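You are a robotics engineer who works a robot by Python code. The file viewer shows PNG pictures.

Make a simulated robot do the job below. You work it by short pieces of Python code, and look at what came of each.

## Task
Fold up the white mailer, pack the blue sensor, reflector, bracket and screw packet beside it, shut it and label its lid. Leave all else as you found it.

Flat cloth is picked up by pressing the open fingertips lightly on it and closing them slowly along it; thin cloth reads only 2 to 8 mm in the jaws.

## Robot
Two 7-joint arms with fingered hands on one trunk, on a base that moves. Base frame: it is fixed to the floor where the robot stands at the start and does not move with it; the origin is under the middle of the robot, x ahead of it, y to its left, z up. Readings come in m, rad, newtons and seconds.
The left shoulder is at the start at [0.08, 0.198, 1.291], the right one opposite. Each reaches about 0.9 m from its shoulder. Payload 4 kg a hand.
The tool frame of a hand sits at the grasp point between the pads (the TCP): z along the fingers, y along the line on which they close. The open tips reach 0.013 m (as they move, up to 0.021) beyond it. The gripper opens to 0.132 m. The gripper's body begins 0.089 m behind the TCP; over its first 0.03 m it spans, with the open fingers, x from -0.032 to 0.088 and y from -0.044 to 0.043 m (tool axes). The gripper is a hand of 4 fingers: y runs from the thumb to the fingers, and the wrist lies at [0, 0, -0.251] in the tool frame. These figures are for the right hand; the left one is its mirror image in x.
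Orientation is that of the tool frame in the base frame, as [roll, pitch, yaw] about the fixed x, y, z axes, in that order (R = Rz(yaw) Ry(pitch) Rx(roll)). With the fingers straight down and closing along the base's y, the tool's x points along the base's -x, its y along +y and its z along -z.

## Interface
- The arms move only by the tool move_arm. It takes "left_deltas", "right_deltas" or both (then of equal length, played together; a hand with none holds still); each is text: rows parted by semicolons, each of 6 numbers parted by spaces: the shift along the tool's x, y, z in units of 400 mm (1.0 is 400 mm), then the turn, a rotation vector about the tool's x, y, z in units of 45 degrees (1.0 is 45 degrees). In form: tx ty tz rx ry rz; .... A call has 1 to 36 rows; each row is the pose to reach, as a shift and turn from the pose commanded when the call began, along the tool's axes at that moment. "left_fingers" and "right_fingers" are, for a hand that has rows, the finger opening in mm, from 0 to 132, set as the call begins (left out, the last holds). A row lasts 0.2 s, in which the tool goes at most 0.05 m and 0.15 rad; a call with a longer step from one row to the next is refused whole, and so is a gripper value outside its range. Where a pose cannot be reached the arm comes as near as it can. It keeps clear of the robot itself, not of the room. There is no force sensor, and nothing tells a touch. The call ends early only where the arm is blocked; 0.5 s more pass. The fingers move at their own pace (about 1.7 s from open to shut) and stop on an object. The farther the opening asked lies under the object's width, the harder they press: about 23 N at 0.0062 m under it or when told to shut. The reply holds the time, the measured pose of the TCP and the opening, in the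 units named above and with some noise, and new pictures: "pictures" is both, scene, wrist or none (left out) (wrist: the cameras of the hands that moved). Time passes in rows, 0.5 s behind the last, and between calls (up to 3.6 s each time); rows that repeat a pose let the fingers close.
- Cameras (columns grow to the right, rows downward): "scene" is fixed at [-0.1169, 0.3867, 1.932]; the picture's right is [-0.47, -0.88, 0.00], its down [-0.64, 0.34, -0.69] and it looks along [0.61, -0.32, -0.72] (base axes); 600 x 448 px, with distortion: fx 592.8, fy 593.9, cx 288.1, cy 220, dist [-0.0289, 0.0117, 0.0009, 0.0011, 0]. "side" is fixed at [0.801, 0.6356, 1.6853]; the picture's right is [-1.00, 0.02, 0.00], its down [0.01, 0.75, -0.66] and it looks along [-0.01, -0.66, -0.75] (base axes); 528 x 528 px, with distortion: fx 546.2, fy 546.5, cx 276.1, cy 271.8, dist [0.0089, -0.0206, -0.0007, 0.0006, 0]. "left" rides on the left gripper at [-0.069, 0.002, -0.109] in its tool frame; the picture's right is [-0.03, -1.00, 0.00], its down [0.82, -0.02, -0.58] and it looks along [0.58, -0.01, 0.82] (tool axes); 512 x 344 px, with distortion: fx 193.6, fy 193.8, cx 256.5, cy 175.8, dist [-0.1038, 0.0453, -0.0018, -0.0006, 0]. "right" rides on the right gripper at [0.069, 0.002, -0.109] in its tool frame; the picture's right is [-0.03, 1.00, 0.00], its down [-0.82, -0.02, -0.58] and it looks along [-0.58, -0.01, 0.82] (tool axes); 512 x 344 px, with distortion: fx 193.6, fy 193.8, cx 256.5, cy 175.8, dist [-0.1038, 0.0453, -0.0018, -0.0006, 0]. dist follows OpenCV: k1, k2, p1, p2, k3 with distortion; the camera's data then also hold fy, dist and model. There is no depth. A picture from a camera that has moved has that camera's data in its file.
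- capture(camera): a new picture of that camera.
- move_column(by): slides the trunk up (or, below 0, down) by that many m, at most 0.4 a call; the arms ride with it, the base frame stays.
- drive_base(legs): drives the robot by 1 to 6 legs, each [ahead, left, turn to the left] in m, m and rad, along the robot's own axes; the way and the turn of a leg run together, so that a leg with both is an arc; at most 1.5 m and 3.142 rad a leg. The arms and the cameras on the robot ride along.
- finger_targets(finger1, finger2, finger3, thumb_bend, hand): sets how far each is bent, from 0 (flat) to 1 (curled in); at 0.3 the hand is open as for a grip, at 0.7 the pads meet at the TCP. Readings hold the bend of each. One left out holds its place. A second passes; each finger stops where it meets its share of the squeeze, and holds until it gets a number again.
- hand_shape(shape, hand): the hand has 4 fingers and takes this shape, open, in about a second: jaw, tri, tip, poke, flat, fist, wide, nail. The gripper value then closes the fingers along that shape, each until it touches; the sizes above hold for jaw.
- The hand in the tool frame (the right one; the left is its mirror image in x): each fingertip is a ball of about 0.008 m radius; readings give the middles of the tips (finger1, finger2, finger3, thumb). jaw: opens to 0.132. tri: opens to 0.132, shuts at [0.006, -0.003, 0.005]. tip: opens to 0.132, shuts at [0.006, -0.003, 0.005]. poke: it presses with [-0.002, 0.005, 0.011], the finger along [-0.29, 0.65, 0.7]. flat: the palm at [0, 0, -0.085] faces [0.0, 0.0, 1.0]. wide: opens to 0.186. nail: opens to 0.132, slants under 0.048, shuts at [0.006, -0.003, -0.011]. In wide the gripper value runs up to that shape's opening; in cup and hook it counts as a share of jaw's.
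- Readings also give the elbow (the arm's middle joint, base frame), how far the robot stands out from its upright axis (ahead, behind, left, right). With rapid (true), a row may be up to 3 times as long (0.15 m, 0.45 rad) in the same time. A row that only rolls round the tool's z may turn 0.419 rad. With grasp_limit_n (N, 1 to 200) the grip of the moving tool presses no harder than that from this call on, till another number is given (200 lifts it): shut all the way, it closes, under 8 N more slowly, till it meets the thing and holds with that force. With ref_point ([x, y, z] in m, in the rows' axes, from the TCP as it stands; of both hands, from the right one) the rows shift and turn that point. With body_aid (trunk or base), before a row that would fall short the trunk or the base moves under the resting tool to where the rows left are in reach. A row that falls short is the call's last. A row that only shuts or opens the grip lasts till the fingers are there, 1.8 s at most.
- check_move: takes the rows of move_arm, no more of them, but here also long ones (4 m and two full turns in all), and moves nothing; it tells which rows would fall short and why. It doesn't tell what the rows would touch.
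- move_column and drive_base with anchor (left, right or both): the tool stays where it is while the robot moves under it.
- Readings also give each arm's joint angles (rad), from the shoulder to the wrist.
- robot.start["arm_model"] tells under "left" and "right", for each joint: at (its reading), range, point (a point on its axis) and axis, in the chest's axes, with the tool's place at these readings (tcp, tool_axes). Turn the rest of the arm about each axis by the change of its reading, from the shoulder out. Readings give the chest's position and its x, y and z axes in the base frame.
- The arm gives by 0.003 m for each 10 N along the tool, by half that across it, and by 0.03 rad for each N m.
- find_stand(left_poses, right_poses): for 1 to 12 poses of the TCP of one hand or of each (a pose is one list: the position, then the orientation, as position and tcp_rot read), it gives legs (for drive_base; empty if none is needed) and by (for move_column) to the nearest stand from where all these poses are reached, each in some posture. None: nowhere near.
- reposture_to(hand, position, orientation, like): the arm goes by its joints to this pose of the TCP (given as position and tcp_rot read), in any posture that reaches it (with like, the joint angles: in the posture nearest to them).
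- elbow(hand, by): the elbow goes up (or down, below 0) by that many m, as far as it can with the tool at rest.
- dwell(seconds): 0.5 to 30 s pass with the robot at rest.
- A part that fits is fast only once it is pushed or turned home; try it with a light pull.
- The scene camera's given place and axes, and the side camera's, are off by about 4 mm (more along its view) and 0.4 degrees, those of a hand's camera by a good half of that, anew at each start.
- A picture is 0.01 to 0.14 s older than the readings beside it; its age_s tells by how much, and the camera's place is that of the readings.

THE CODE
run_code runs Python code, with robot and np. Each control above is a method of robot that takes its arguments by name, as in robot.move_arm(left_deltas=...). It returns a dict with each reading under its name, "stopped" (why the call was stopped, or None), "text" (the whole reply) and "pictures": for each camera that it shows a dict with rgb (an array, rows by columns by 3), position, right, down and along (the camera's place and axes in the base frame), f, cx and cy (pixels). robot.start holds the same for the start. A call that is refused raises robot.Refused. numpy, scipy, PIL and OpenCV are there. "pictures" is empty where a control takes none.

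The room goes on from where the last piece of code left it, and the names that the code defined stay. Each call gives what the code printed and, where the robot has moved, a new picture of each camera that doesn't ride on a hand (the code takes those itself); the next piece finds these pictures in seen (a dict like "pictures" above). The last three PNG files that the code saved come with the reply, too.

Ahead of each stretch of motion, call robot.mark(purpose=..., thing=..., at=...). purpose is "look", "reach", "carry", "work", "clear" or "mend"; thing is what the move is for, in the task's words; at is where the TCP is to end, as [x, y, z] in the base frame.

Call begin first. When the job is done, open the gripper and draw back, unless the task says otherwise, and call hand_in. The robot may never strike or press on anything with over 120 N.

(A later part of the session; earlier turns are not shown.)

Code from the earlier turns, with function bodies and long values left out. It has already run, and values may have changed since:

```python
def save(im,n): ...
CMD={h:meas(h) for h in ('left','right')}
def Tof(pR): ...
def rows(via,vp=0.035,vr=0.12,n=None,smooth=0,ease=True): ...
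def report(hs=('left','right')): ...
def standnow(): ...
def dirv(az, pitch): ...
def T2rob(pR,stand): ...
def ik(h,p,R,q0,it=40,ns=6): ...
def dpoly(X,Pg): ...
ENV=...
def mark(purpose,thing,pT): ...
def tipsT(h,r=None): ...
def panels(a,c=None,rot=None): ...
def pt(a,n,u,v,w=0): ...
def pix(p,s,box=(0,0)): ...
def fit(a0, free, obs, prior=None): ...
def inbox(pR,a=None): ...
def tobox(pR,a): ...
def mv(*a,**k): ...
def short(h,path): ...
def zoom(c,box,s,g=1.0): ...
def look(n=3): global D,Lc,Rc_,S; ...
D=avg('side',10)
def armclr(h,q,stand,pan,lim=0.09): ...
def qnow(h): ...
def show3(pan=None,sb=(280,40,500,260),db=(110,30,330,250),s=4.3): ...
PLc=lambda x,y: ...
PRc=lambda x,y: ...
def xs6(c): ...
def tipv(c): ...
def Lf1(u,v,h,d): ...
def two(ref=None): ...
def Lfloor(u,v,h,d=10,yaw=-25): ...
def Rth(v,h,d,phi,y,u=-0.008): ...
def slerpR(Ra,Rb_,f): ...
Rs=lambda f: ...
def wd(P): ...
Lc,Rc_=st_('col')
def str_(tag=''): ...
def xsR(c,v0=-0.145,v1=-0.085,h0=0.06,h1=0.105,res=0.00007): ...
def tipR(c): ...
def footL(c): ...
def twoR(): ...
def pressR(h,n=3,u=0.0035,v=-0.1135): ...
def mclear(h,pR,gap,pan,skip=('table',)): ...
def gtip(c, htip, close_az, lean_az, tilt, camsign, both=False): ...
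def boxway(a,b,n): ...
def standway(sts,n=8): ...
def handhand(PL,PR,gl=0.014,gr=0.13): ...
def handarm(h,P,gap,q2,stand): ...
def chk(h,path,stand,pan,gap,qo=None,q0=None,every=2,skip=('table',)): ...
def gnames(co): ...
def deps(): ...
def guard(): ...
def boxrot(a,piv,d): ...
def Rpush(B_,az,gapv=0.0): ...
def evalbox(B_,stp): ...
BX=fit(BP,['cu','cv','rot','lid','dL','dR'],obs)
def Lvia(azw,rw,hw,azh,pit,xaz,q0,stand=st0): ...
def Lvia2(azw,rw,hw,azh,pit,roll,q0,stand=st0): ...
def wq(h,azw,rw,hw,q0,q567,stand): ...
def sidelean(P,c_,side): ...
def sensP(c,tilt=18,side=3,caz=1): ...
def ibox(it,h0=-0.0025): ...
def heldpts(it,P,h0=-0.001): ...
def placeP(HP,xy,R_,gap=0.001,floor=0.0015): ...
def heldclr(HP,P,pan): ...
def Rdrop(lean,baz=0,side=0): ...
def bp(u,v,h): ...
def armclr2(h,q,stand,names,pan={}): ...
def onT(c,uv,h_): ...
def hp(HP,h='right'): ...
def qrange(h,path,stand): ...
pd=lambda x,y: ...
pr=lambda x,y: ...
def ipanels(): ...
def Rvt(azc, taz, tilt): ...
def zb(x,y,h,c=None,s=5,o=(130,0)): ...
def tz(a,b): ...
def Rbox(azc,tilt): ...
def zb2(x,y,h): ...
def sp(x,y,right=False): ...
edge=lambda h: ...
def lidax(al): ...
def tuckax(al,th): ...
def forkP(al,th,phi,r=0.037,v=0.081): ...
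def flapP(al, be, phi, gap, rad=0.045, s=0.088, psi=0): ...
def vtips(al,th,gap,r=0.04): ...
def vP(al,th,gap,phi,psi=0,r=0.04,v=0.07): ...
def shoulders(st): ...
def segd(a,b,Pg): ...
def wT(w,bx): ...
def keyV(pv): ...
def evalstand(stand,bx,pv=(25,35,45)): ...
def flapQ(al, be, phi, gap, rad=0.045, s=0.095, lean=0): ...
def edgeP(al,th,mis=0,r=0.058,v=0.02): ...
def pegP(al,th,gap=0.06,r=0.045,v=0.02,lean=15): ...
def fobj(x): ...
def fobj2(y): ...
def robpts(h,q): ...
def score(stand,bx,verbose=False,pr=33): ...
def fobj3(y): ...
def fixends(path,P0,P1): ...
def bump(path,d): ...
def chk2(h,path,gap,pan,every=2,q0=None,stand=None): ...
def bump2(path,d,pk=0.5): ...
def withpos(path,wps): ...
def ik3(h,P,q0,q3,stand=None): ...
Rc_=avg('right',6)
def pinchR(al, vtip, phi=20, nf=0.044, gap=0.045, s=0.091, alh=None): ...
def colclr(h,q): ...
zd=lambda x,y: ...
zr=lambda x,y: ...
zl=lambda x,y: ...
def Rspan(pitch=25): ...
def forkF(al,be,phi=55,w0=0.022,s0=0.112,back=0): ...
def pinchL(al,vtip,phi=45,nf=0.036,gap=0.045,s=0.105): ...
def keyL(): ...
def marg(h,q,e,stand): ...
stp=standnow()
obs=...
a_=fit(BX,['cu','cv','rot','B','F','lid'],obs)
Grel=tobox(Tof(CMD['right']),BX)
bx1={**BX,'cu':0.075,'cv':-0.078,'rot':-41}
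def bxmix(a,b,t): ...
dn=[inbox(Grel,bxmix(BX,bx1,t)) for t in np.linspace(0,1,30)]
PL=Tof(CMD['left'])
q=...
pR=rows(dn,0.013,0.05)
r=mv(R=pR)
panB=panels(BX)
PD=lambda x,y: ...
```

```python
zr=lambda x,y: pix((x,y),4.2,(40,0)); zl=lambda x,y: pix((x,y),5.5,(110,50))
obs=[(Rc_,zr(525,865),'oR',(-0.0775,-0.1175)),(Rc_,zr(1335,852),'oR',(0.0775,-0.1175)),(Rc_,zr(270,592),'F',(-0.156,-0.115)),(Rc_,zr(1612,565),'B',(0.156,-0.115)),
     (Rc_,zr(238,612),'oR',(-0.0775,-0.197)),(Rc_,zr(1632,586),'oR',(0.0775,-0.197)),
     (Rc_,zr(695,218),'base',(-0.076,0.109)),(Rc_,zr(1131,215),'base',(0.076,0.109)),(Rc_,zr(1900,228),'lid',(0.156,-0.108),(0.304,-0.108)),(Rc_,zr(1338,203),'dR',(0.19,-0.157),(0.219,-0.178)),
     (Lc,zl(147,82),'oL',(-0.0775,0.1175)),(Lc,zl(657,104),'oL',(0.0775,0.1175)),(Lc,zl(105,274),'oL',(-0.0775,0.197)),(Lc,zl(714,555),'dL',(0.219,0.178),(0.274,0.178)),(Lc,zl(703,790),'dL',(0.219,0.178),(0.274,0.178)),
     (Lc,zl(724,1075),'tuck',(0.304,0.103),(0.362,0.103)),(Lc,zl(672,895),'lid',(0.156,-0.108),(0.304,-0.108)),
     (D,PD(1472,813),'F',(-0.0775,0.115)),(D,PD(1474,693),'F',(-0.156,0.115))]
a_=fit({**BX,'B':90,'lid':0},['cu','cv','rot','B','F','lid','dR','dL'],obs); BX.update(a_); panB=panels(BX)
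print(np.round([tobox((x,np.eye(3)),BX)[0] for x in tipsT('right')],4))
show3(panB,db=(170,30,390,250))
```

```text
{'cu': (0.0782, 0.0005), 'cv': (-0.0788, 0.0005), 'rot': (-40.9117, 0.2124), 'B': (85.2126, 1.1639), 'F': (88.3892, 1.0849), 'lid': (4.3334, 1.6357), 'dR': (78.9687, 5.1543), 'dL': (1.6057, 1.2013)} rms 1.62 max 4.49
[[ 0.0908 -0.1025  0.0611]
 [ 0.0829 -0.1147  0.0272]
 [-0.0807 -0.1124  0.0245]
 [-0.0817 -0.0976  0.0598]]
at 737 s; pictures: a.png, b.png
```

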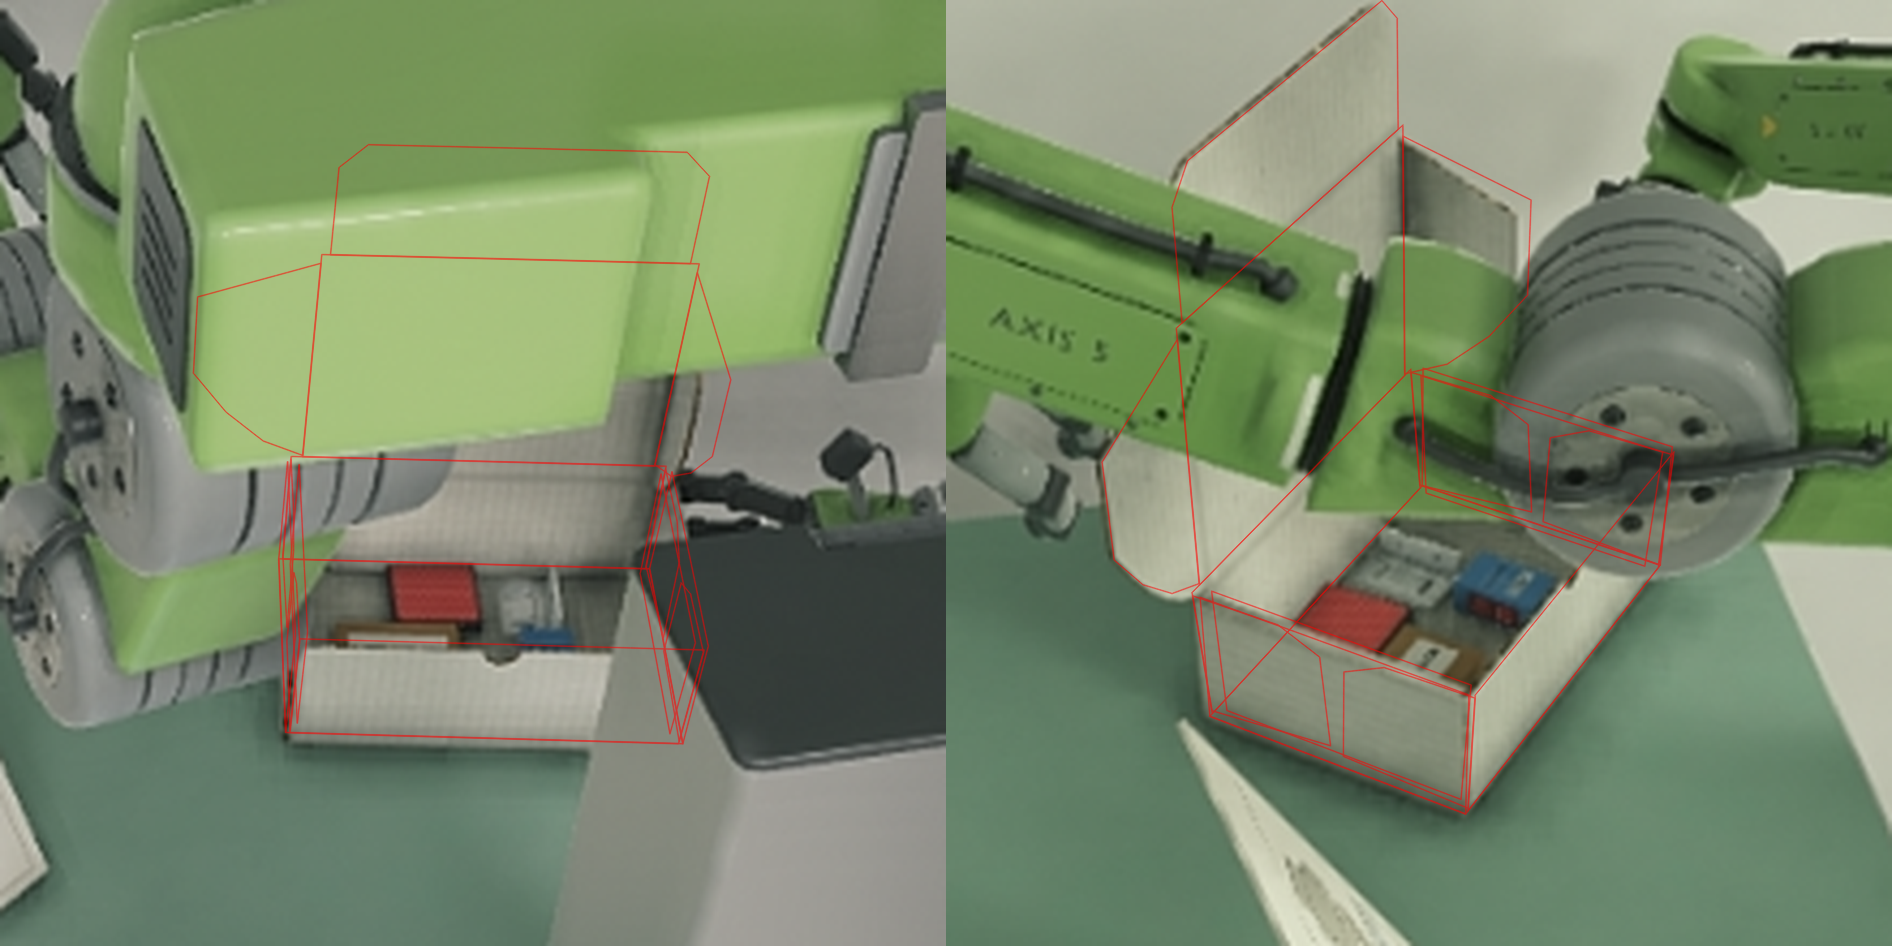

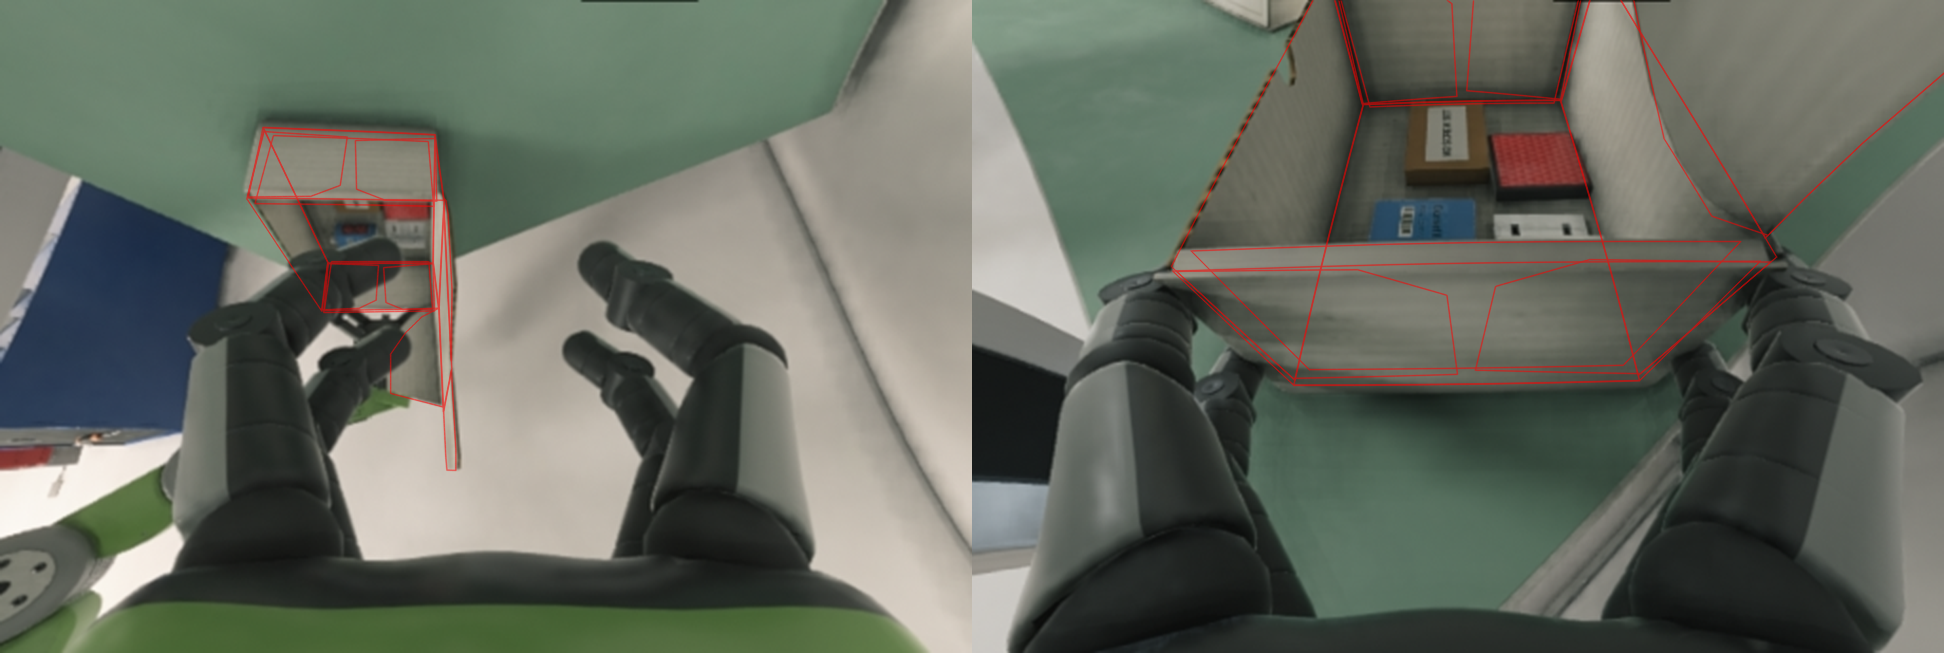

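```python
BX.update(dR=93); panB=panels(BX)
b0=dict(BX); b0.update(cu=0,cv=0,rot=0)
print(np.round(pt(b0,'dL',0.156+0.1,0.145),4),np.round(pt(b0,'lid',0.156,0.108),4),np.round(pt(b0,'lid',0.304,0.108),4))
HN=np.array([0.0825,0,0.081]); AL0=-0.7
Fk=inbox(forkF(AL0,1.5)); Fpre=inbox(forkF(AL0,1.5,back=0.06))
PL0=Tof(CMD['left'])
pL=rows([PL0,Fpre,Fk],0.026,0.09,smooth=4)
qs=chk2('left',pL,0.034,panB,every=1)
mark('reach','white mailer: left dust flap',Fk[0])
```

```text
[0.0838 0.145  0.1782] [0.0841 0.108  0.0782] [0.0852 0.108  0.2262]
0 [0.307 0.047 0.245] e0.000 [0.2, 0.5, 0.8, 0.6, 1.6, -2.5, -2.2] d0.56 col0.26 {} (0.063, 'dL/tip') {}
1 [0.288 0.03  0.241] e0.000 [0.1, 0.5, 0.9, 0.6, 1.6, -2.5, -2.2] d0.56 col0.26 {} (0.049, 'dL/tip') {}
2 [0.27  0.014 0.238] e0.000 [0.1, 0.5, 0.9, 0.5, 1.7, -2.5, -2.2] d0.56 col0.26 {} (0.037, 'dL/tip') {}
3 [ 0.255 -0.001  0.225] e0.000 [0.0, 0.5, 0.8, 0.6, 1.6, -2.5, -2.2] d0.56 col0.26 {} (0.02, 'dL/tip') {}
4 [ 0.246 -0.012  0.205] e0.000 [0.0, 0.4, 0.8, 0.6, 1.6, -2.5, -2.2] d0.56 col0.25 {} (0.015, 'dL/tip') {}
5 [ 0.24  -0.018  0.193] e0.000 [-0.0, 0.4, 0.7, 0.7, 1.6, -2.4, -2.2] d0.56 col0.25 {} (0.015, 'dL/tip') {}
6 [ 0.237 -0.021  0.187] e0.000 [-0.0, 0.4, 0.7, 0.7, 1.6, -2.4, -2.2] d0.56 col0.25 {} (0.015, 'dL/tip') {}
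at 737 s; pictures: none, as the robot has not moved
```

```python
r=mv(L=pL,lf=30)
look(4); show3(panB,db=(170,30,390,250))
print(np.round([tobox((x,np.eye(3)),BX)[0] for x in tipsT('left')],4))
```

```text
TEXT ["left joints allow a turn about the tool's z of: [0.873, -5.411]"]
rows 7 clock 738.6
left T [ 0.2368 -0.0204  0.1879] err mm [-0.7  1.1  1.1] deg [-0.  0.  0.] open 0.029 q [-0.019, 0.394, 0.806, 0.59, 1.515, -2.368, -2.269]
[[0.0587 0.1594 0.1735]
 [0.0593 0.1293 0.1948]
 [0.1048 0.1312 0.1936]
 [0.1033 0.1612 0.1722]]
at 739 s; pictures: scene, side, a.png, b.png
```

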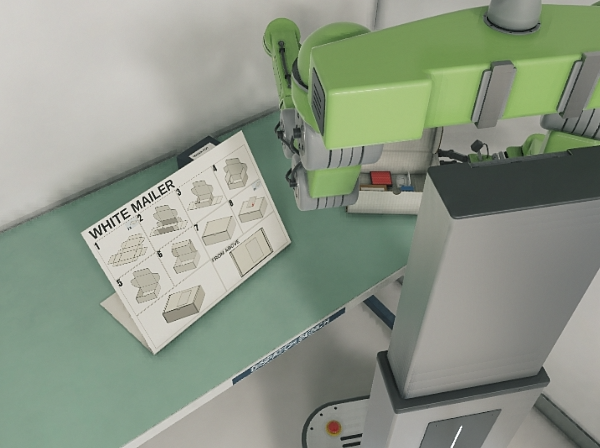

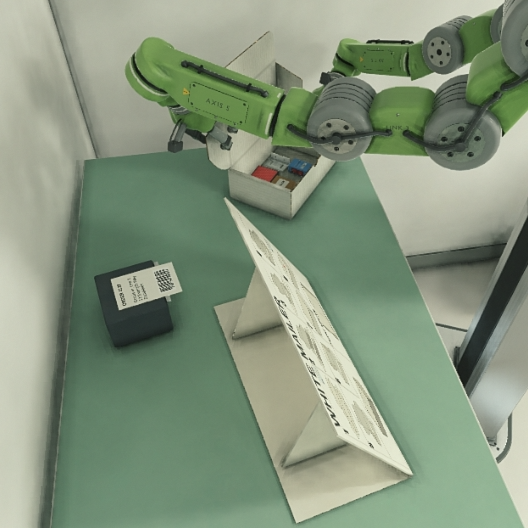

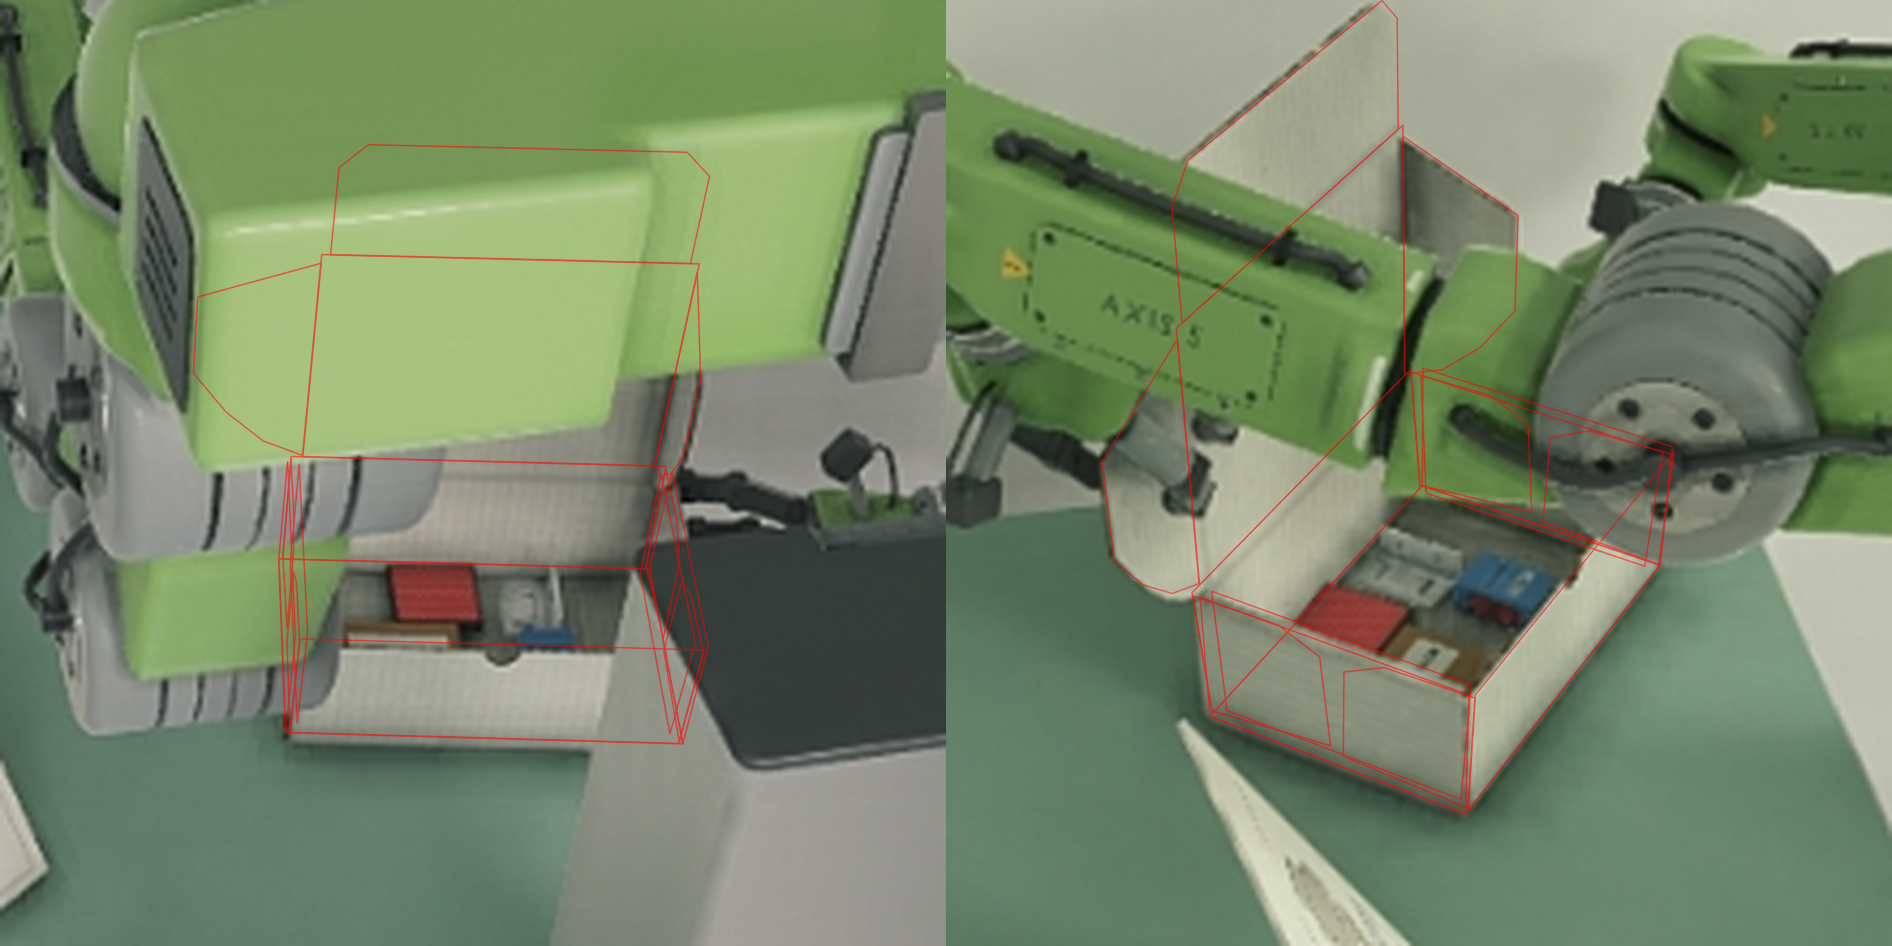

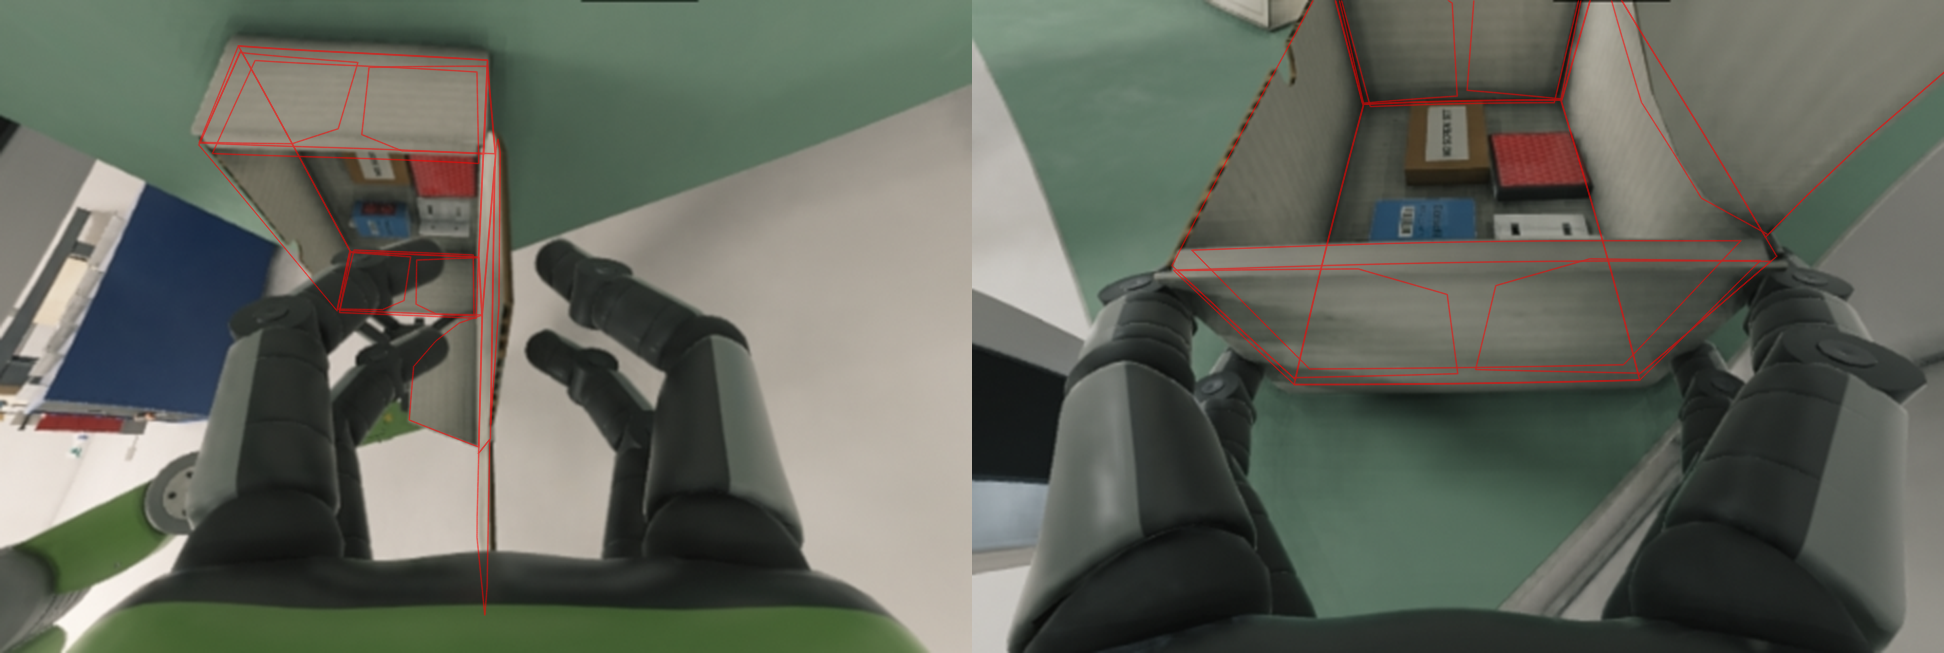

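```python
HN=np.array([0.0845,0,0.081]); DV=np.array([0,0.002,0])
def sh(P,d): return (P[0]+d,P[1])
def fk_(be,back=0): return inbox(sh(forkF(AL0,be,back=back),DV))
PL0=Tof(CMD['left'])
roll=[PL0]+[fk_(b) for b in np.arange(4,93,4)]
pA=rows(roll,0.03,0.125)
def panw(**k): return panels({**BX,**k})
def nof(p,*names): return {k:v for k,v in p.items() if k not in names}
qs=chk2('left',pA,0.009,nof(panB,'dL'),every=3)
Ppre=inbox(sh(pinchL(AL0,0.178,50,nf=0.034),DV)); Pin=inbox(sh(pinchL(AL0,0.072,45,nf=0.034),DV))
Pup=(Ppre[0]+[0,0,0.045]+dirv(BX['rot']+90,0)*0.004,slerpR(fk_(40)[1],Ppre[1],0.75))
pB=rows([pA[-1],fk_(76),fk_(60,0.004),fk_(46,0.028),fk_(34,0.056),Pup,Ppre],0.03,0.125,smooth=3)
print(len(pA),len(pB))
for P in pB: print(np.round(tobox(P,BX)[0],3),[mclear('left',P,0.045,panw(dL=b)) for b in (38,50)])
qs2=chk2('left',pB,0.045,nof(panB,'dL'),every=4,q0=qs[-1])
print(short('left',pA))
```

```text
0 [ 0.238 -0.02   0.187] e0.000 [-0.0, 0.4, 0.8, 0.7, 1.5, -2.4, -2.2] d0.56 col0.24 {} (0.017, 'lid/tip') {}
3 [ 0.226 -0.014  0.187] e0.000 [-0.0, 0.1, 0.9, 1.0, 1.4, -2.2, -1.9] d0.49 col0.20 {} (0.017, 'lid/tip') {}
6 [ 0.212 -0.012  0.187] e0.000 [-0.1, -0.1, 0.9, 1.3, 1.2, -2.0, -1.7] d0.44 col0.17 {} (0.016, 'lid/tip') {}
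9 [ 0.199 -0.016  0.187] e0.000 [-0.2, -0.2, 0.8, 1.5, 0.9, -1.9, -1.3] d0.40 col0.16 {} (0.015, 'lid/tip') {}
12 [ 0.187 -0.024  0.187] e0.000 [-0.4, -0.2, 0.8, 1.6, 0.5, -1.9, -0.9] d0.39 col0.16 {} (0.013, 'lid/tip') {}
14 [ 0.184 -0.027  0.187] e0.000 [-0.4, -0.2, 0.8, 1.6, 0.5, -1.9, -0.8] d0.39 col0.16 {} (0.011, 'lid/tip') {}
15 15
[0.046 0.111 0.187] [(-0.007, 'dL/dist'), (-0.003, 'dL/tip')]
[0.047 0.116 0.187] [(-0.001, 'dL/dist'), (-0.008, 'dL/tip')]
[0.048 0.121 0.188] [(-0.005, 'dL/tip'), (-0.001, 'dL/tip')]
[0.048 0.125 0.189] [(-0.007, 'dL/tip'), (0.006, 'dL/tip')]
[0.049 0.131 0.191] [(0.0, 'dL/tip'), (0.013, 'dL/tip')]
[0.048 0.139 0.199] [(0.007, 'dL/tip'), (0.02, 'dL/tip')]
[0.046 0.148 0.209] [(0.013, 'dL/tip'), (0.015, 'dL/tip')]
[0.046 0.159 0.222] [(0.023, 'dL/tip'), (0.011, 'dL/tip')]
[0.048 0.171 0.232] [(0.025, 'dL/tip'), (0.019, 'dL/tip')]
[0.058 0.18  0.23 ] [(0.02, 'dL/tip'), (0.022, 'dL/tip')]
[0.068 0.189 0.227] [(0.022, 'dL/tip'), (0.029, 'dL/tip')]
[0.078 0.198 0.224] [(0.028, 'dL/tip'), (0.035, 'dL/tip')]
[0.082 0.199 0.204] [(0.016, 'dL/tip'), (0.028, 'dL/tip')]
[0.082 0.198 0.187] [(0.01, 'dL/tip'), (0.025, 'dL/tip')]
[0.082 0.197 0.178] [(0.01, 'dL/tip'), (0.025, 'dL/tip')]
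0 [ 0.186 -0.025  0.187] e0.000 [-0.4, -0.2, 0.8, 1.6, 0.5, -1.9, -0.8] d0.39 col0.16 {} (0.012, 'lid/tip') {}
4 [ 0.201 -0.013  0.191] e0.000 [-0.2, -0.2, 0.8, 1.5, 1.0, -2.0, -1.4] d0.40 col0.17 {} (0.026, 'lid/tip') {}
8 [0.226 0.019 0.232] e0.000 [0.0, 0.0, 0.9, 1.2, 1.5, -2.4, -1.6] d0.45 col0.19 {} (0.054, 'lid/tip') {}
12 [0.271 0.018 0.204] e0.000 [0.1, 0.5, 0.6, 0.7, 1.7, -2.5, -2.1] d0.57 col0.26 {'board': 0.115} (0.069, 'lid/tip') {}
14 [0.269 0.016 0.178] e0.000 [0.1, 0.6, 0.5, 0.7, 1.7, -2.5, -2.3] d0.59 col0.28 {'board': 0.106} (0.068, 'lid/tip') {}
every row is in reach
at 739 s; pictures: scene, side
```

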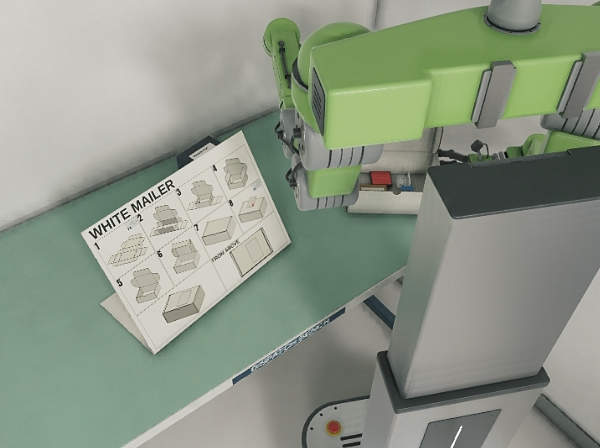

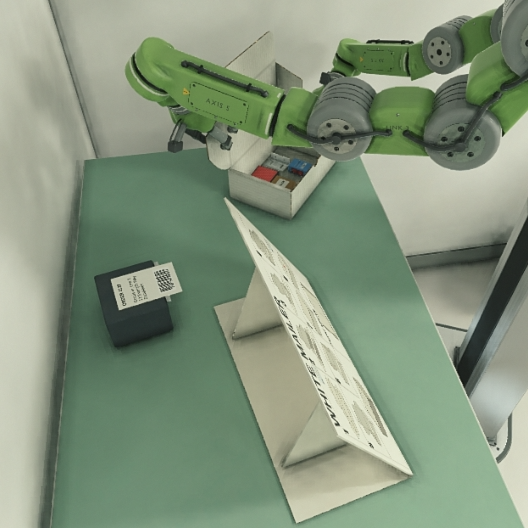

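```python
mark('work','white mailer: left dust flap',pA[-1][0])
r=mv(L=pA,lf=9)
look(3); show3(panw(dL=84),db=(170,30,390,250))
```

```text
TEXT ["left joints allow a turn about the tool's z of: [2.269, -3.84]"]
rows 15 clock 742.1
left T [ 0.1841 -0.0252  0.1891] err mm [-0.2  1.8  1.9] deg [-0.3 -0.5  0.3] open 0.0098 q [-0.44, -0.428, 1.162, 1.3, 0.387, -1.737, -0.808]
at 742 s; pictures: scene, side, a.png, b.png
```

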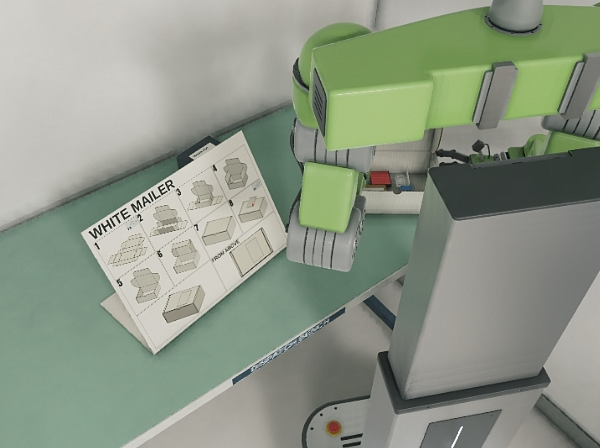

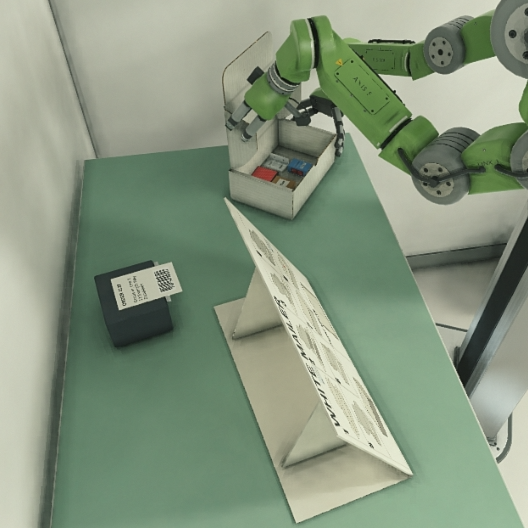

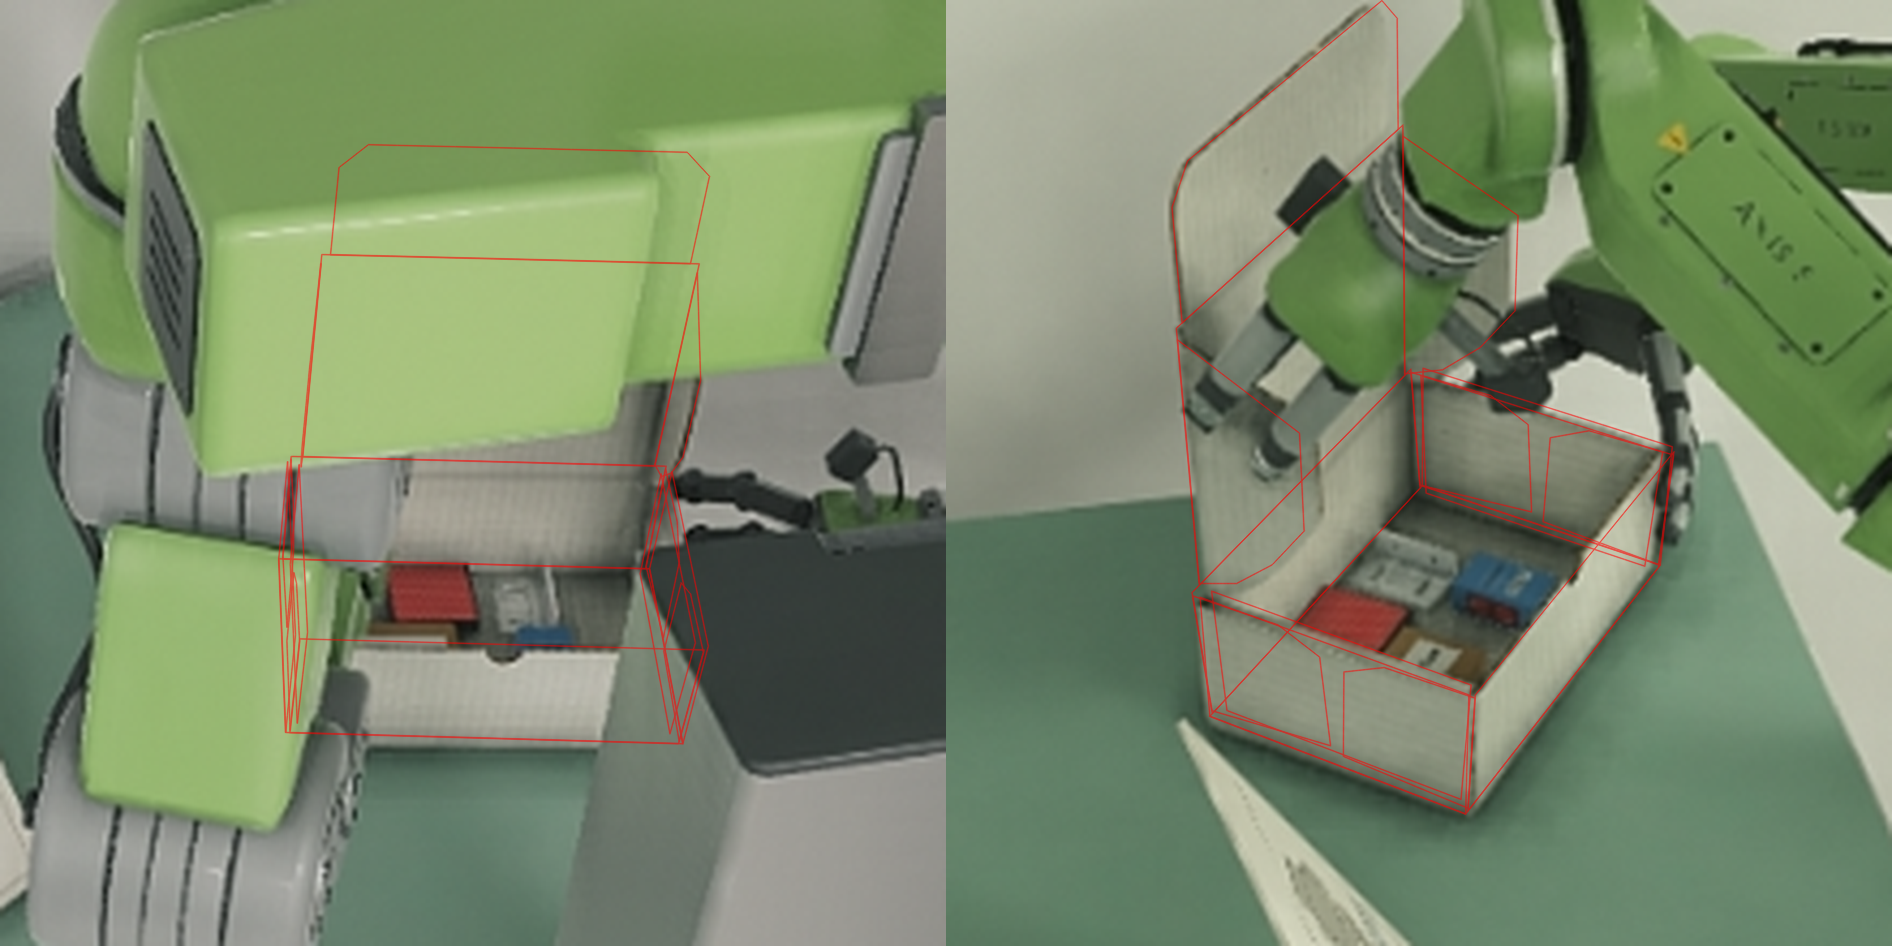

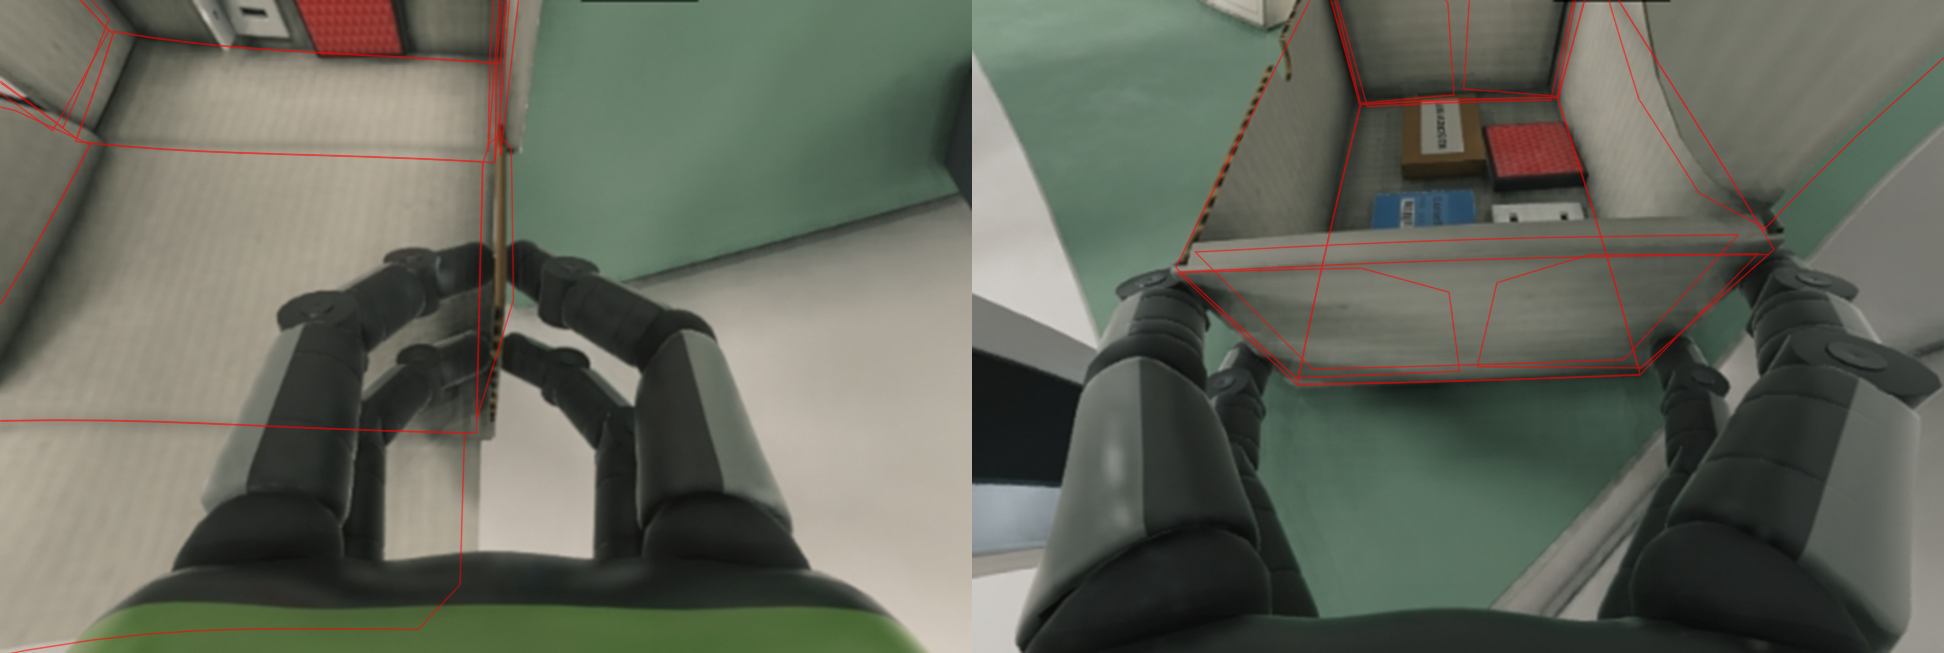

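```python
print(r['right_fingertips'],r['right_bend'],r['right_opening'],standnow()); report()
look(6)
save(zoom(Rc_,(40,0,500,230),4.2),'a.png'); save(zoom(Lc,(0,0,330,344),3.4),'b.png')
```

```text
[[0.0174, 0.0925, -0.0074], [-0.0184, 0.0783, 0.0003], [-0.0178, -0.0772, 0.0034], [0.0184, -0.078, 0.0014]] [0.12, 0.25, 0.27, 0.21] 0.1522 (np.float64(-0.30637507968488503), np.float64(0.2139311124748729), np.float64(-27.832442659132845), np.float64(1.3968))
left T [ 0.1841 -0.0252  0.1891] err mm [-0.2  1.8  1.9] deg [-0.3 -0.5  0.3] open 0.0098 q [-0.44, -0.428, 1.162, 1.3, 0.387, -1.737, -0.808]
right T [ 0.005  -0.1601  0.0425] err mm [-3.6 -2.4  2.5] deg [-0.   0.1 -1.1] open 0.1522 q [0.581, -0.229, 0.983, 0.483, 1.777, -2.136, 0.284]
at 742 s; pictures: a.png, b.png
```

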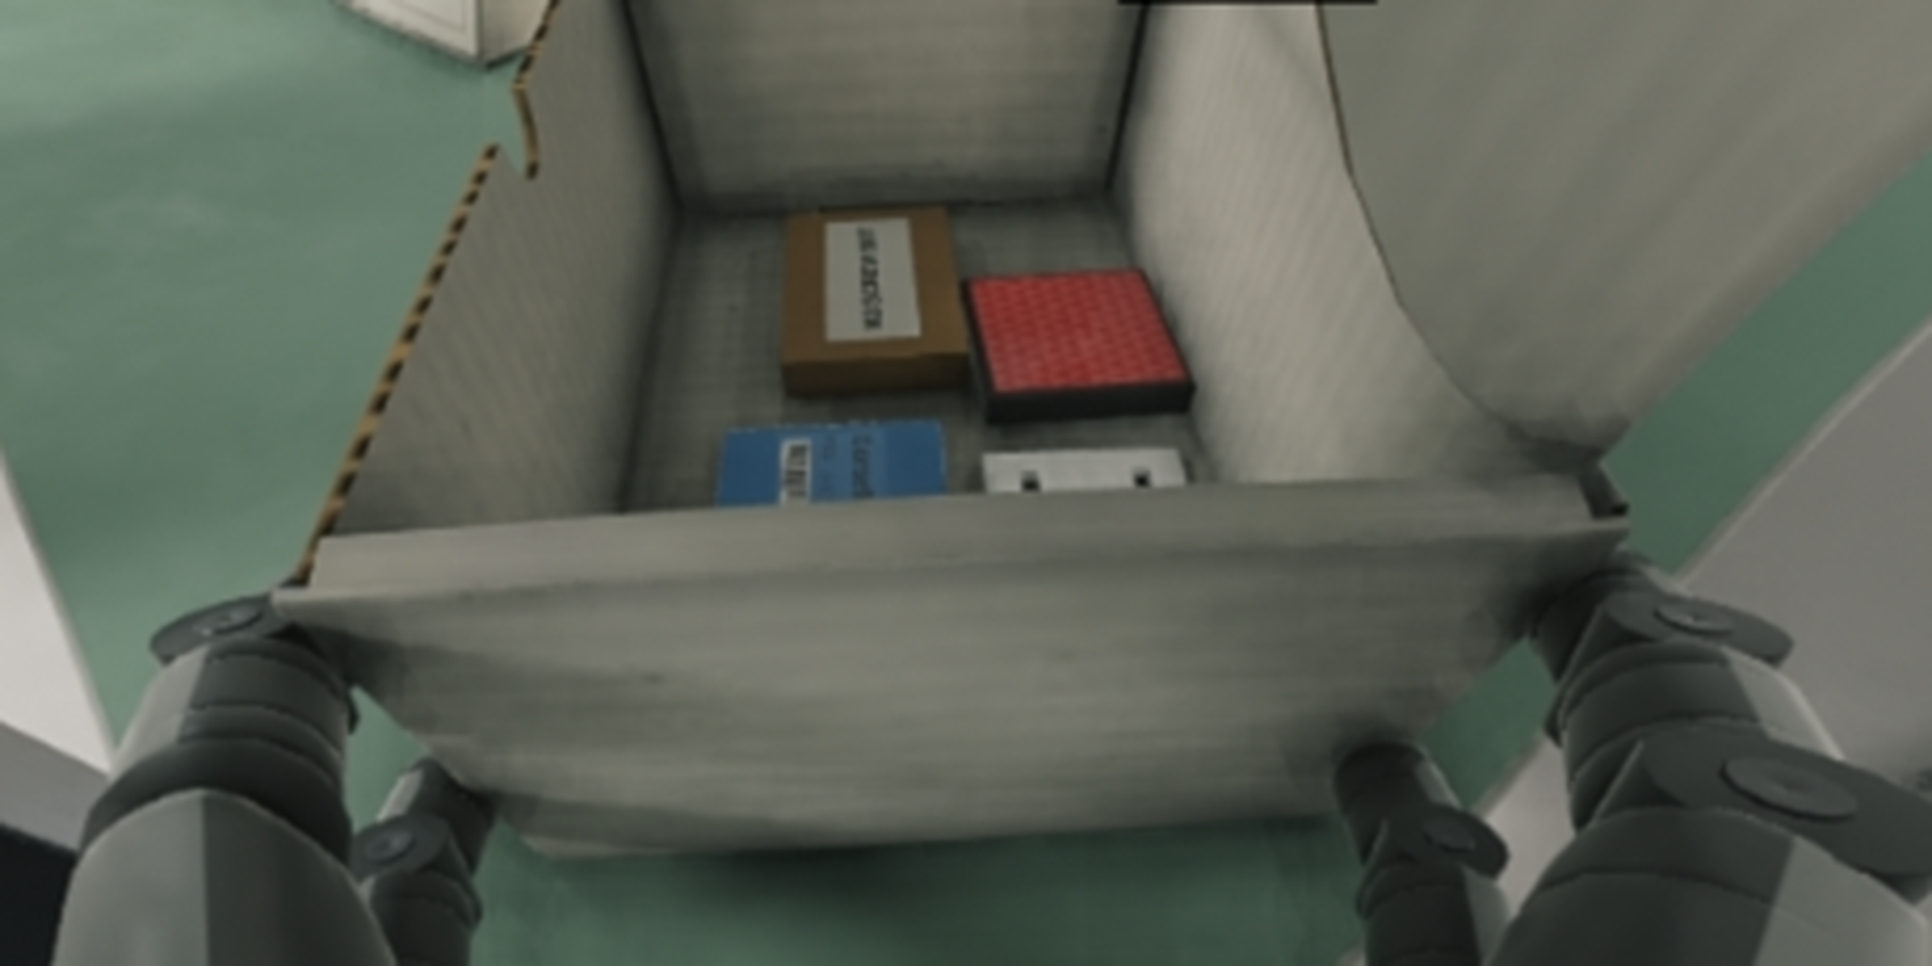

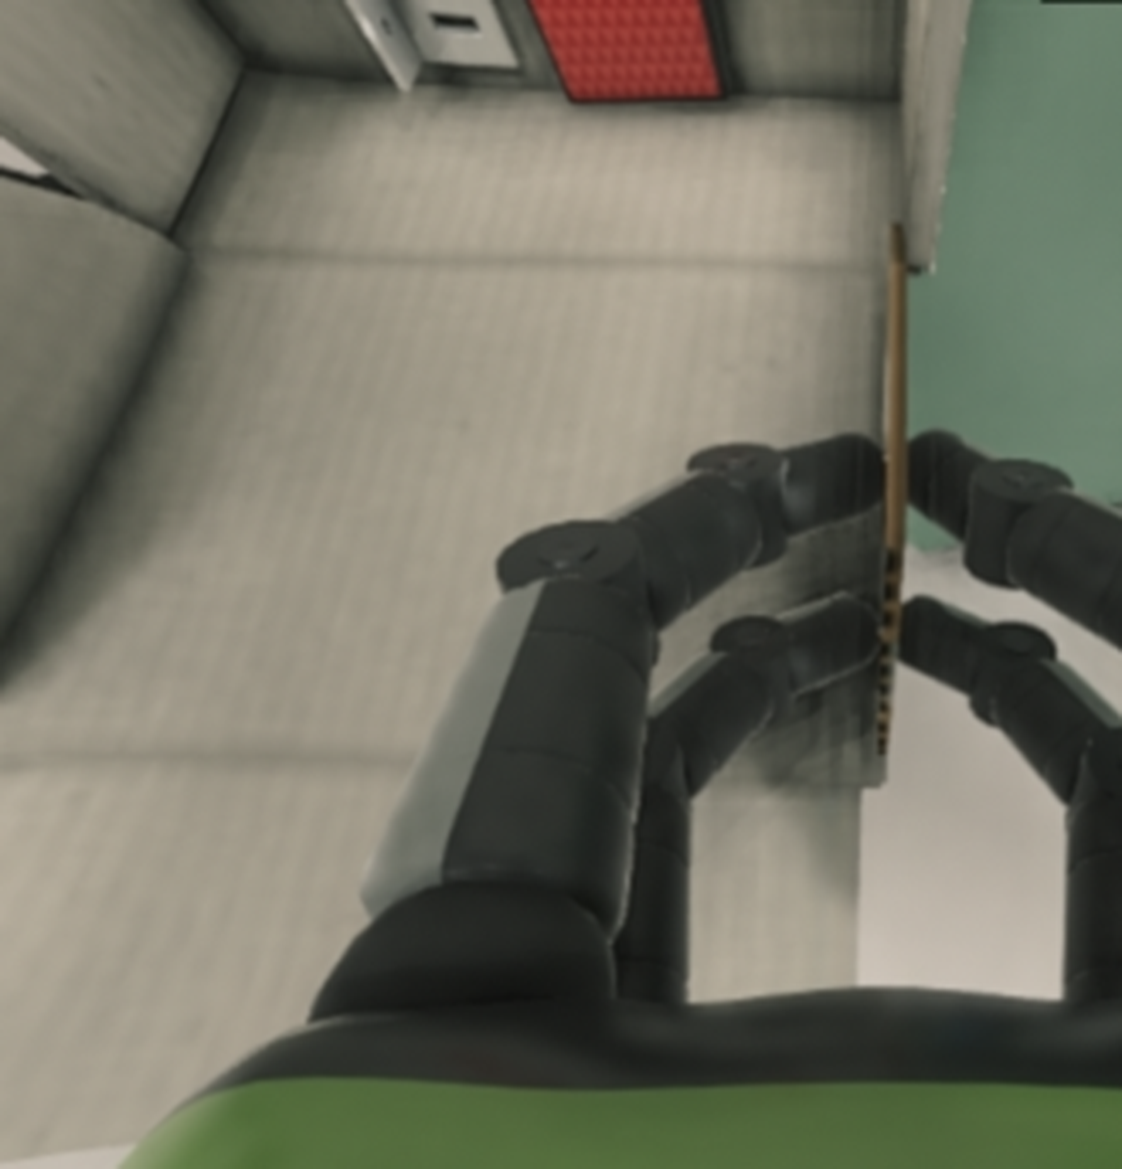

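```python
DV=np.array([0,0.005,0])
Ppre=inbox(sh(pinchL(AL0,0.178,50,nf=0.034),DV))
Pup=(Ppre[0]+[0,0,0.045]+dirv(BX['rot']+90,0)*0.004,slerpR(fk_(40)[1],Ppre[1],0.75))
pB=rows([Tof(CMD['left']),fk_(76),fk_(60,0.004),fk_(46,0.028),fk_(34,0.056),Pup,Ppre],0.03,0.125,smooth=3)
PR0=Tof(CMD['right'])
mark('reach','white mailer: left dust flap',Ppre[0])
r=mv(L=pB,R=[PR0]*len(pB),lf=45,rf=180)
look(5); show3(panw(dL=48),db=(170,30,390,250))
save(zoom(Rc_,(40,0,500,230),4.2),'c.png')
```

```text
TEXT ["left joints allow a turn about the tool's z of: [0.873, -5.585]", "right joints allow a turn about the tool's z of: [2.793, -3.491]"]
rows 15 clock 745.7
left T [0.2695 0.0188 0.1785] err mm [-1.8  0.3  0.2] deg [ 0.2  0.  -0.1] open 0.0457 q [0.101, 0.52, 0.679, 0.49, 1.6, -2.405, -2.398]
right T [ 0.0064 -0.1576  0.0422] err mm [-2.2  0.   2.2] deg [ 0.  -0.2 -0.2] open 0.1798 q [0.574, -0.22, 0.977, 0.476, 1.782, -2.145, 0.279]
at 746 s; pictures: scene, side, a.png, b.png, c.png
```

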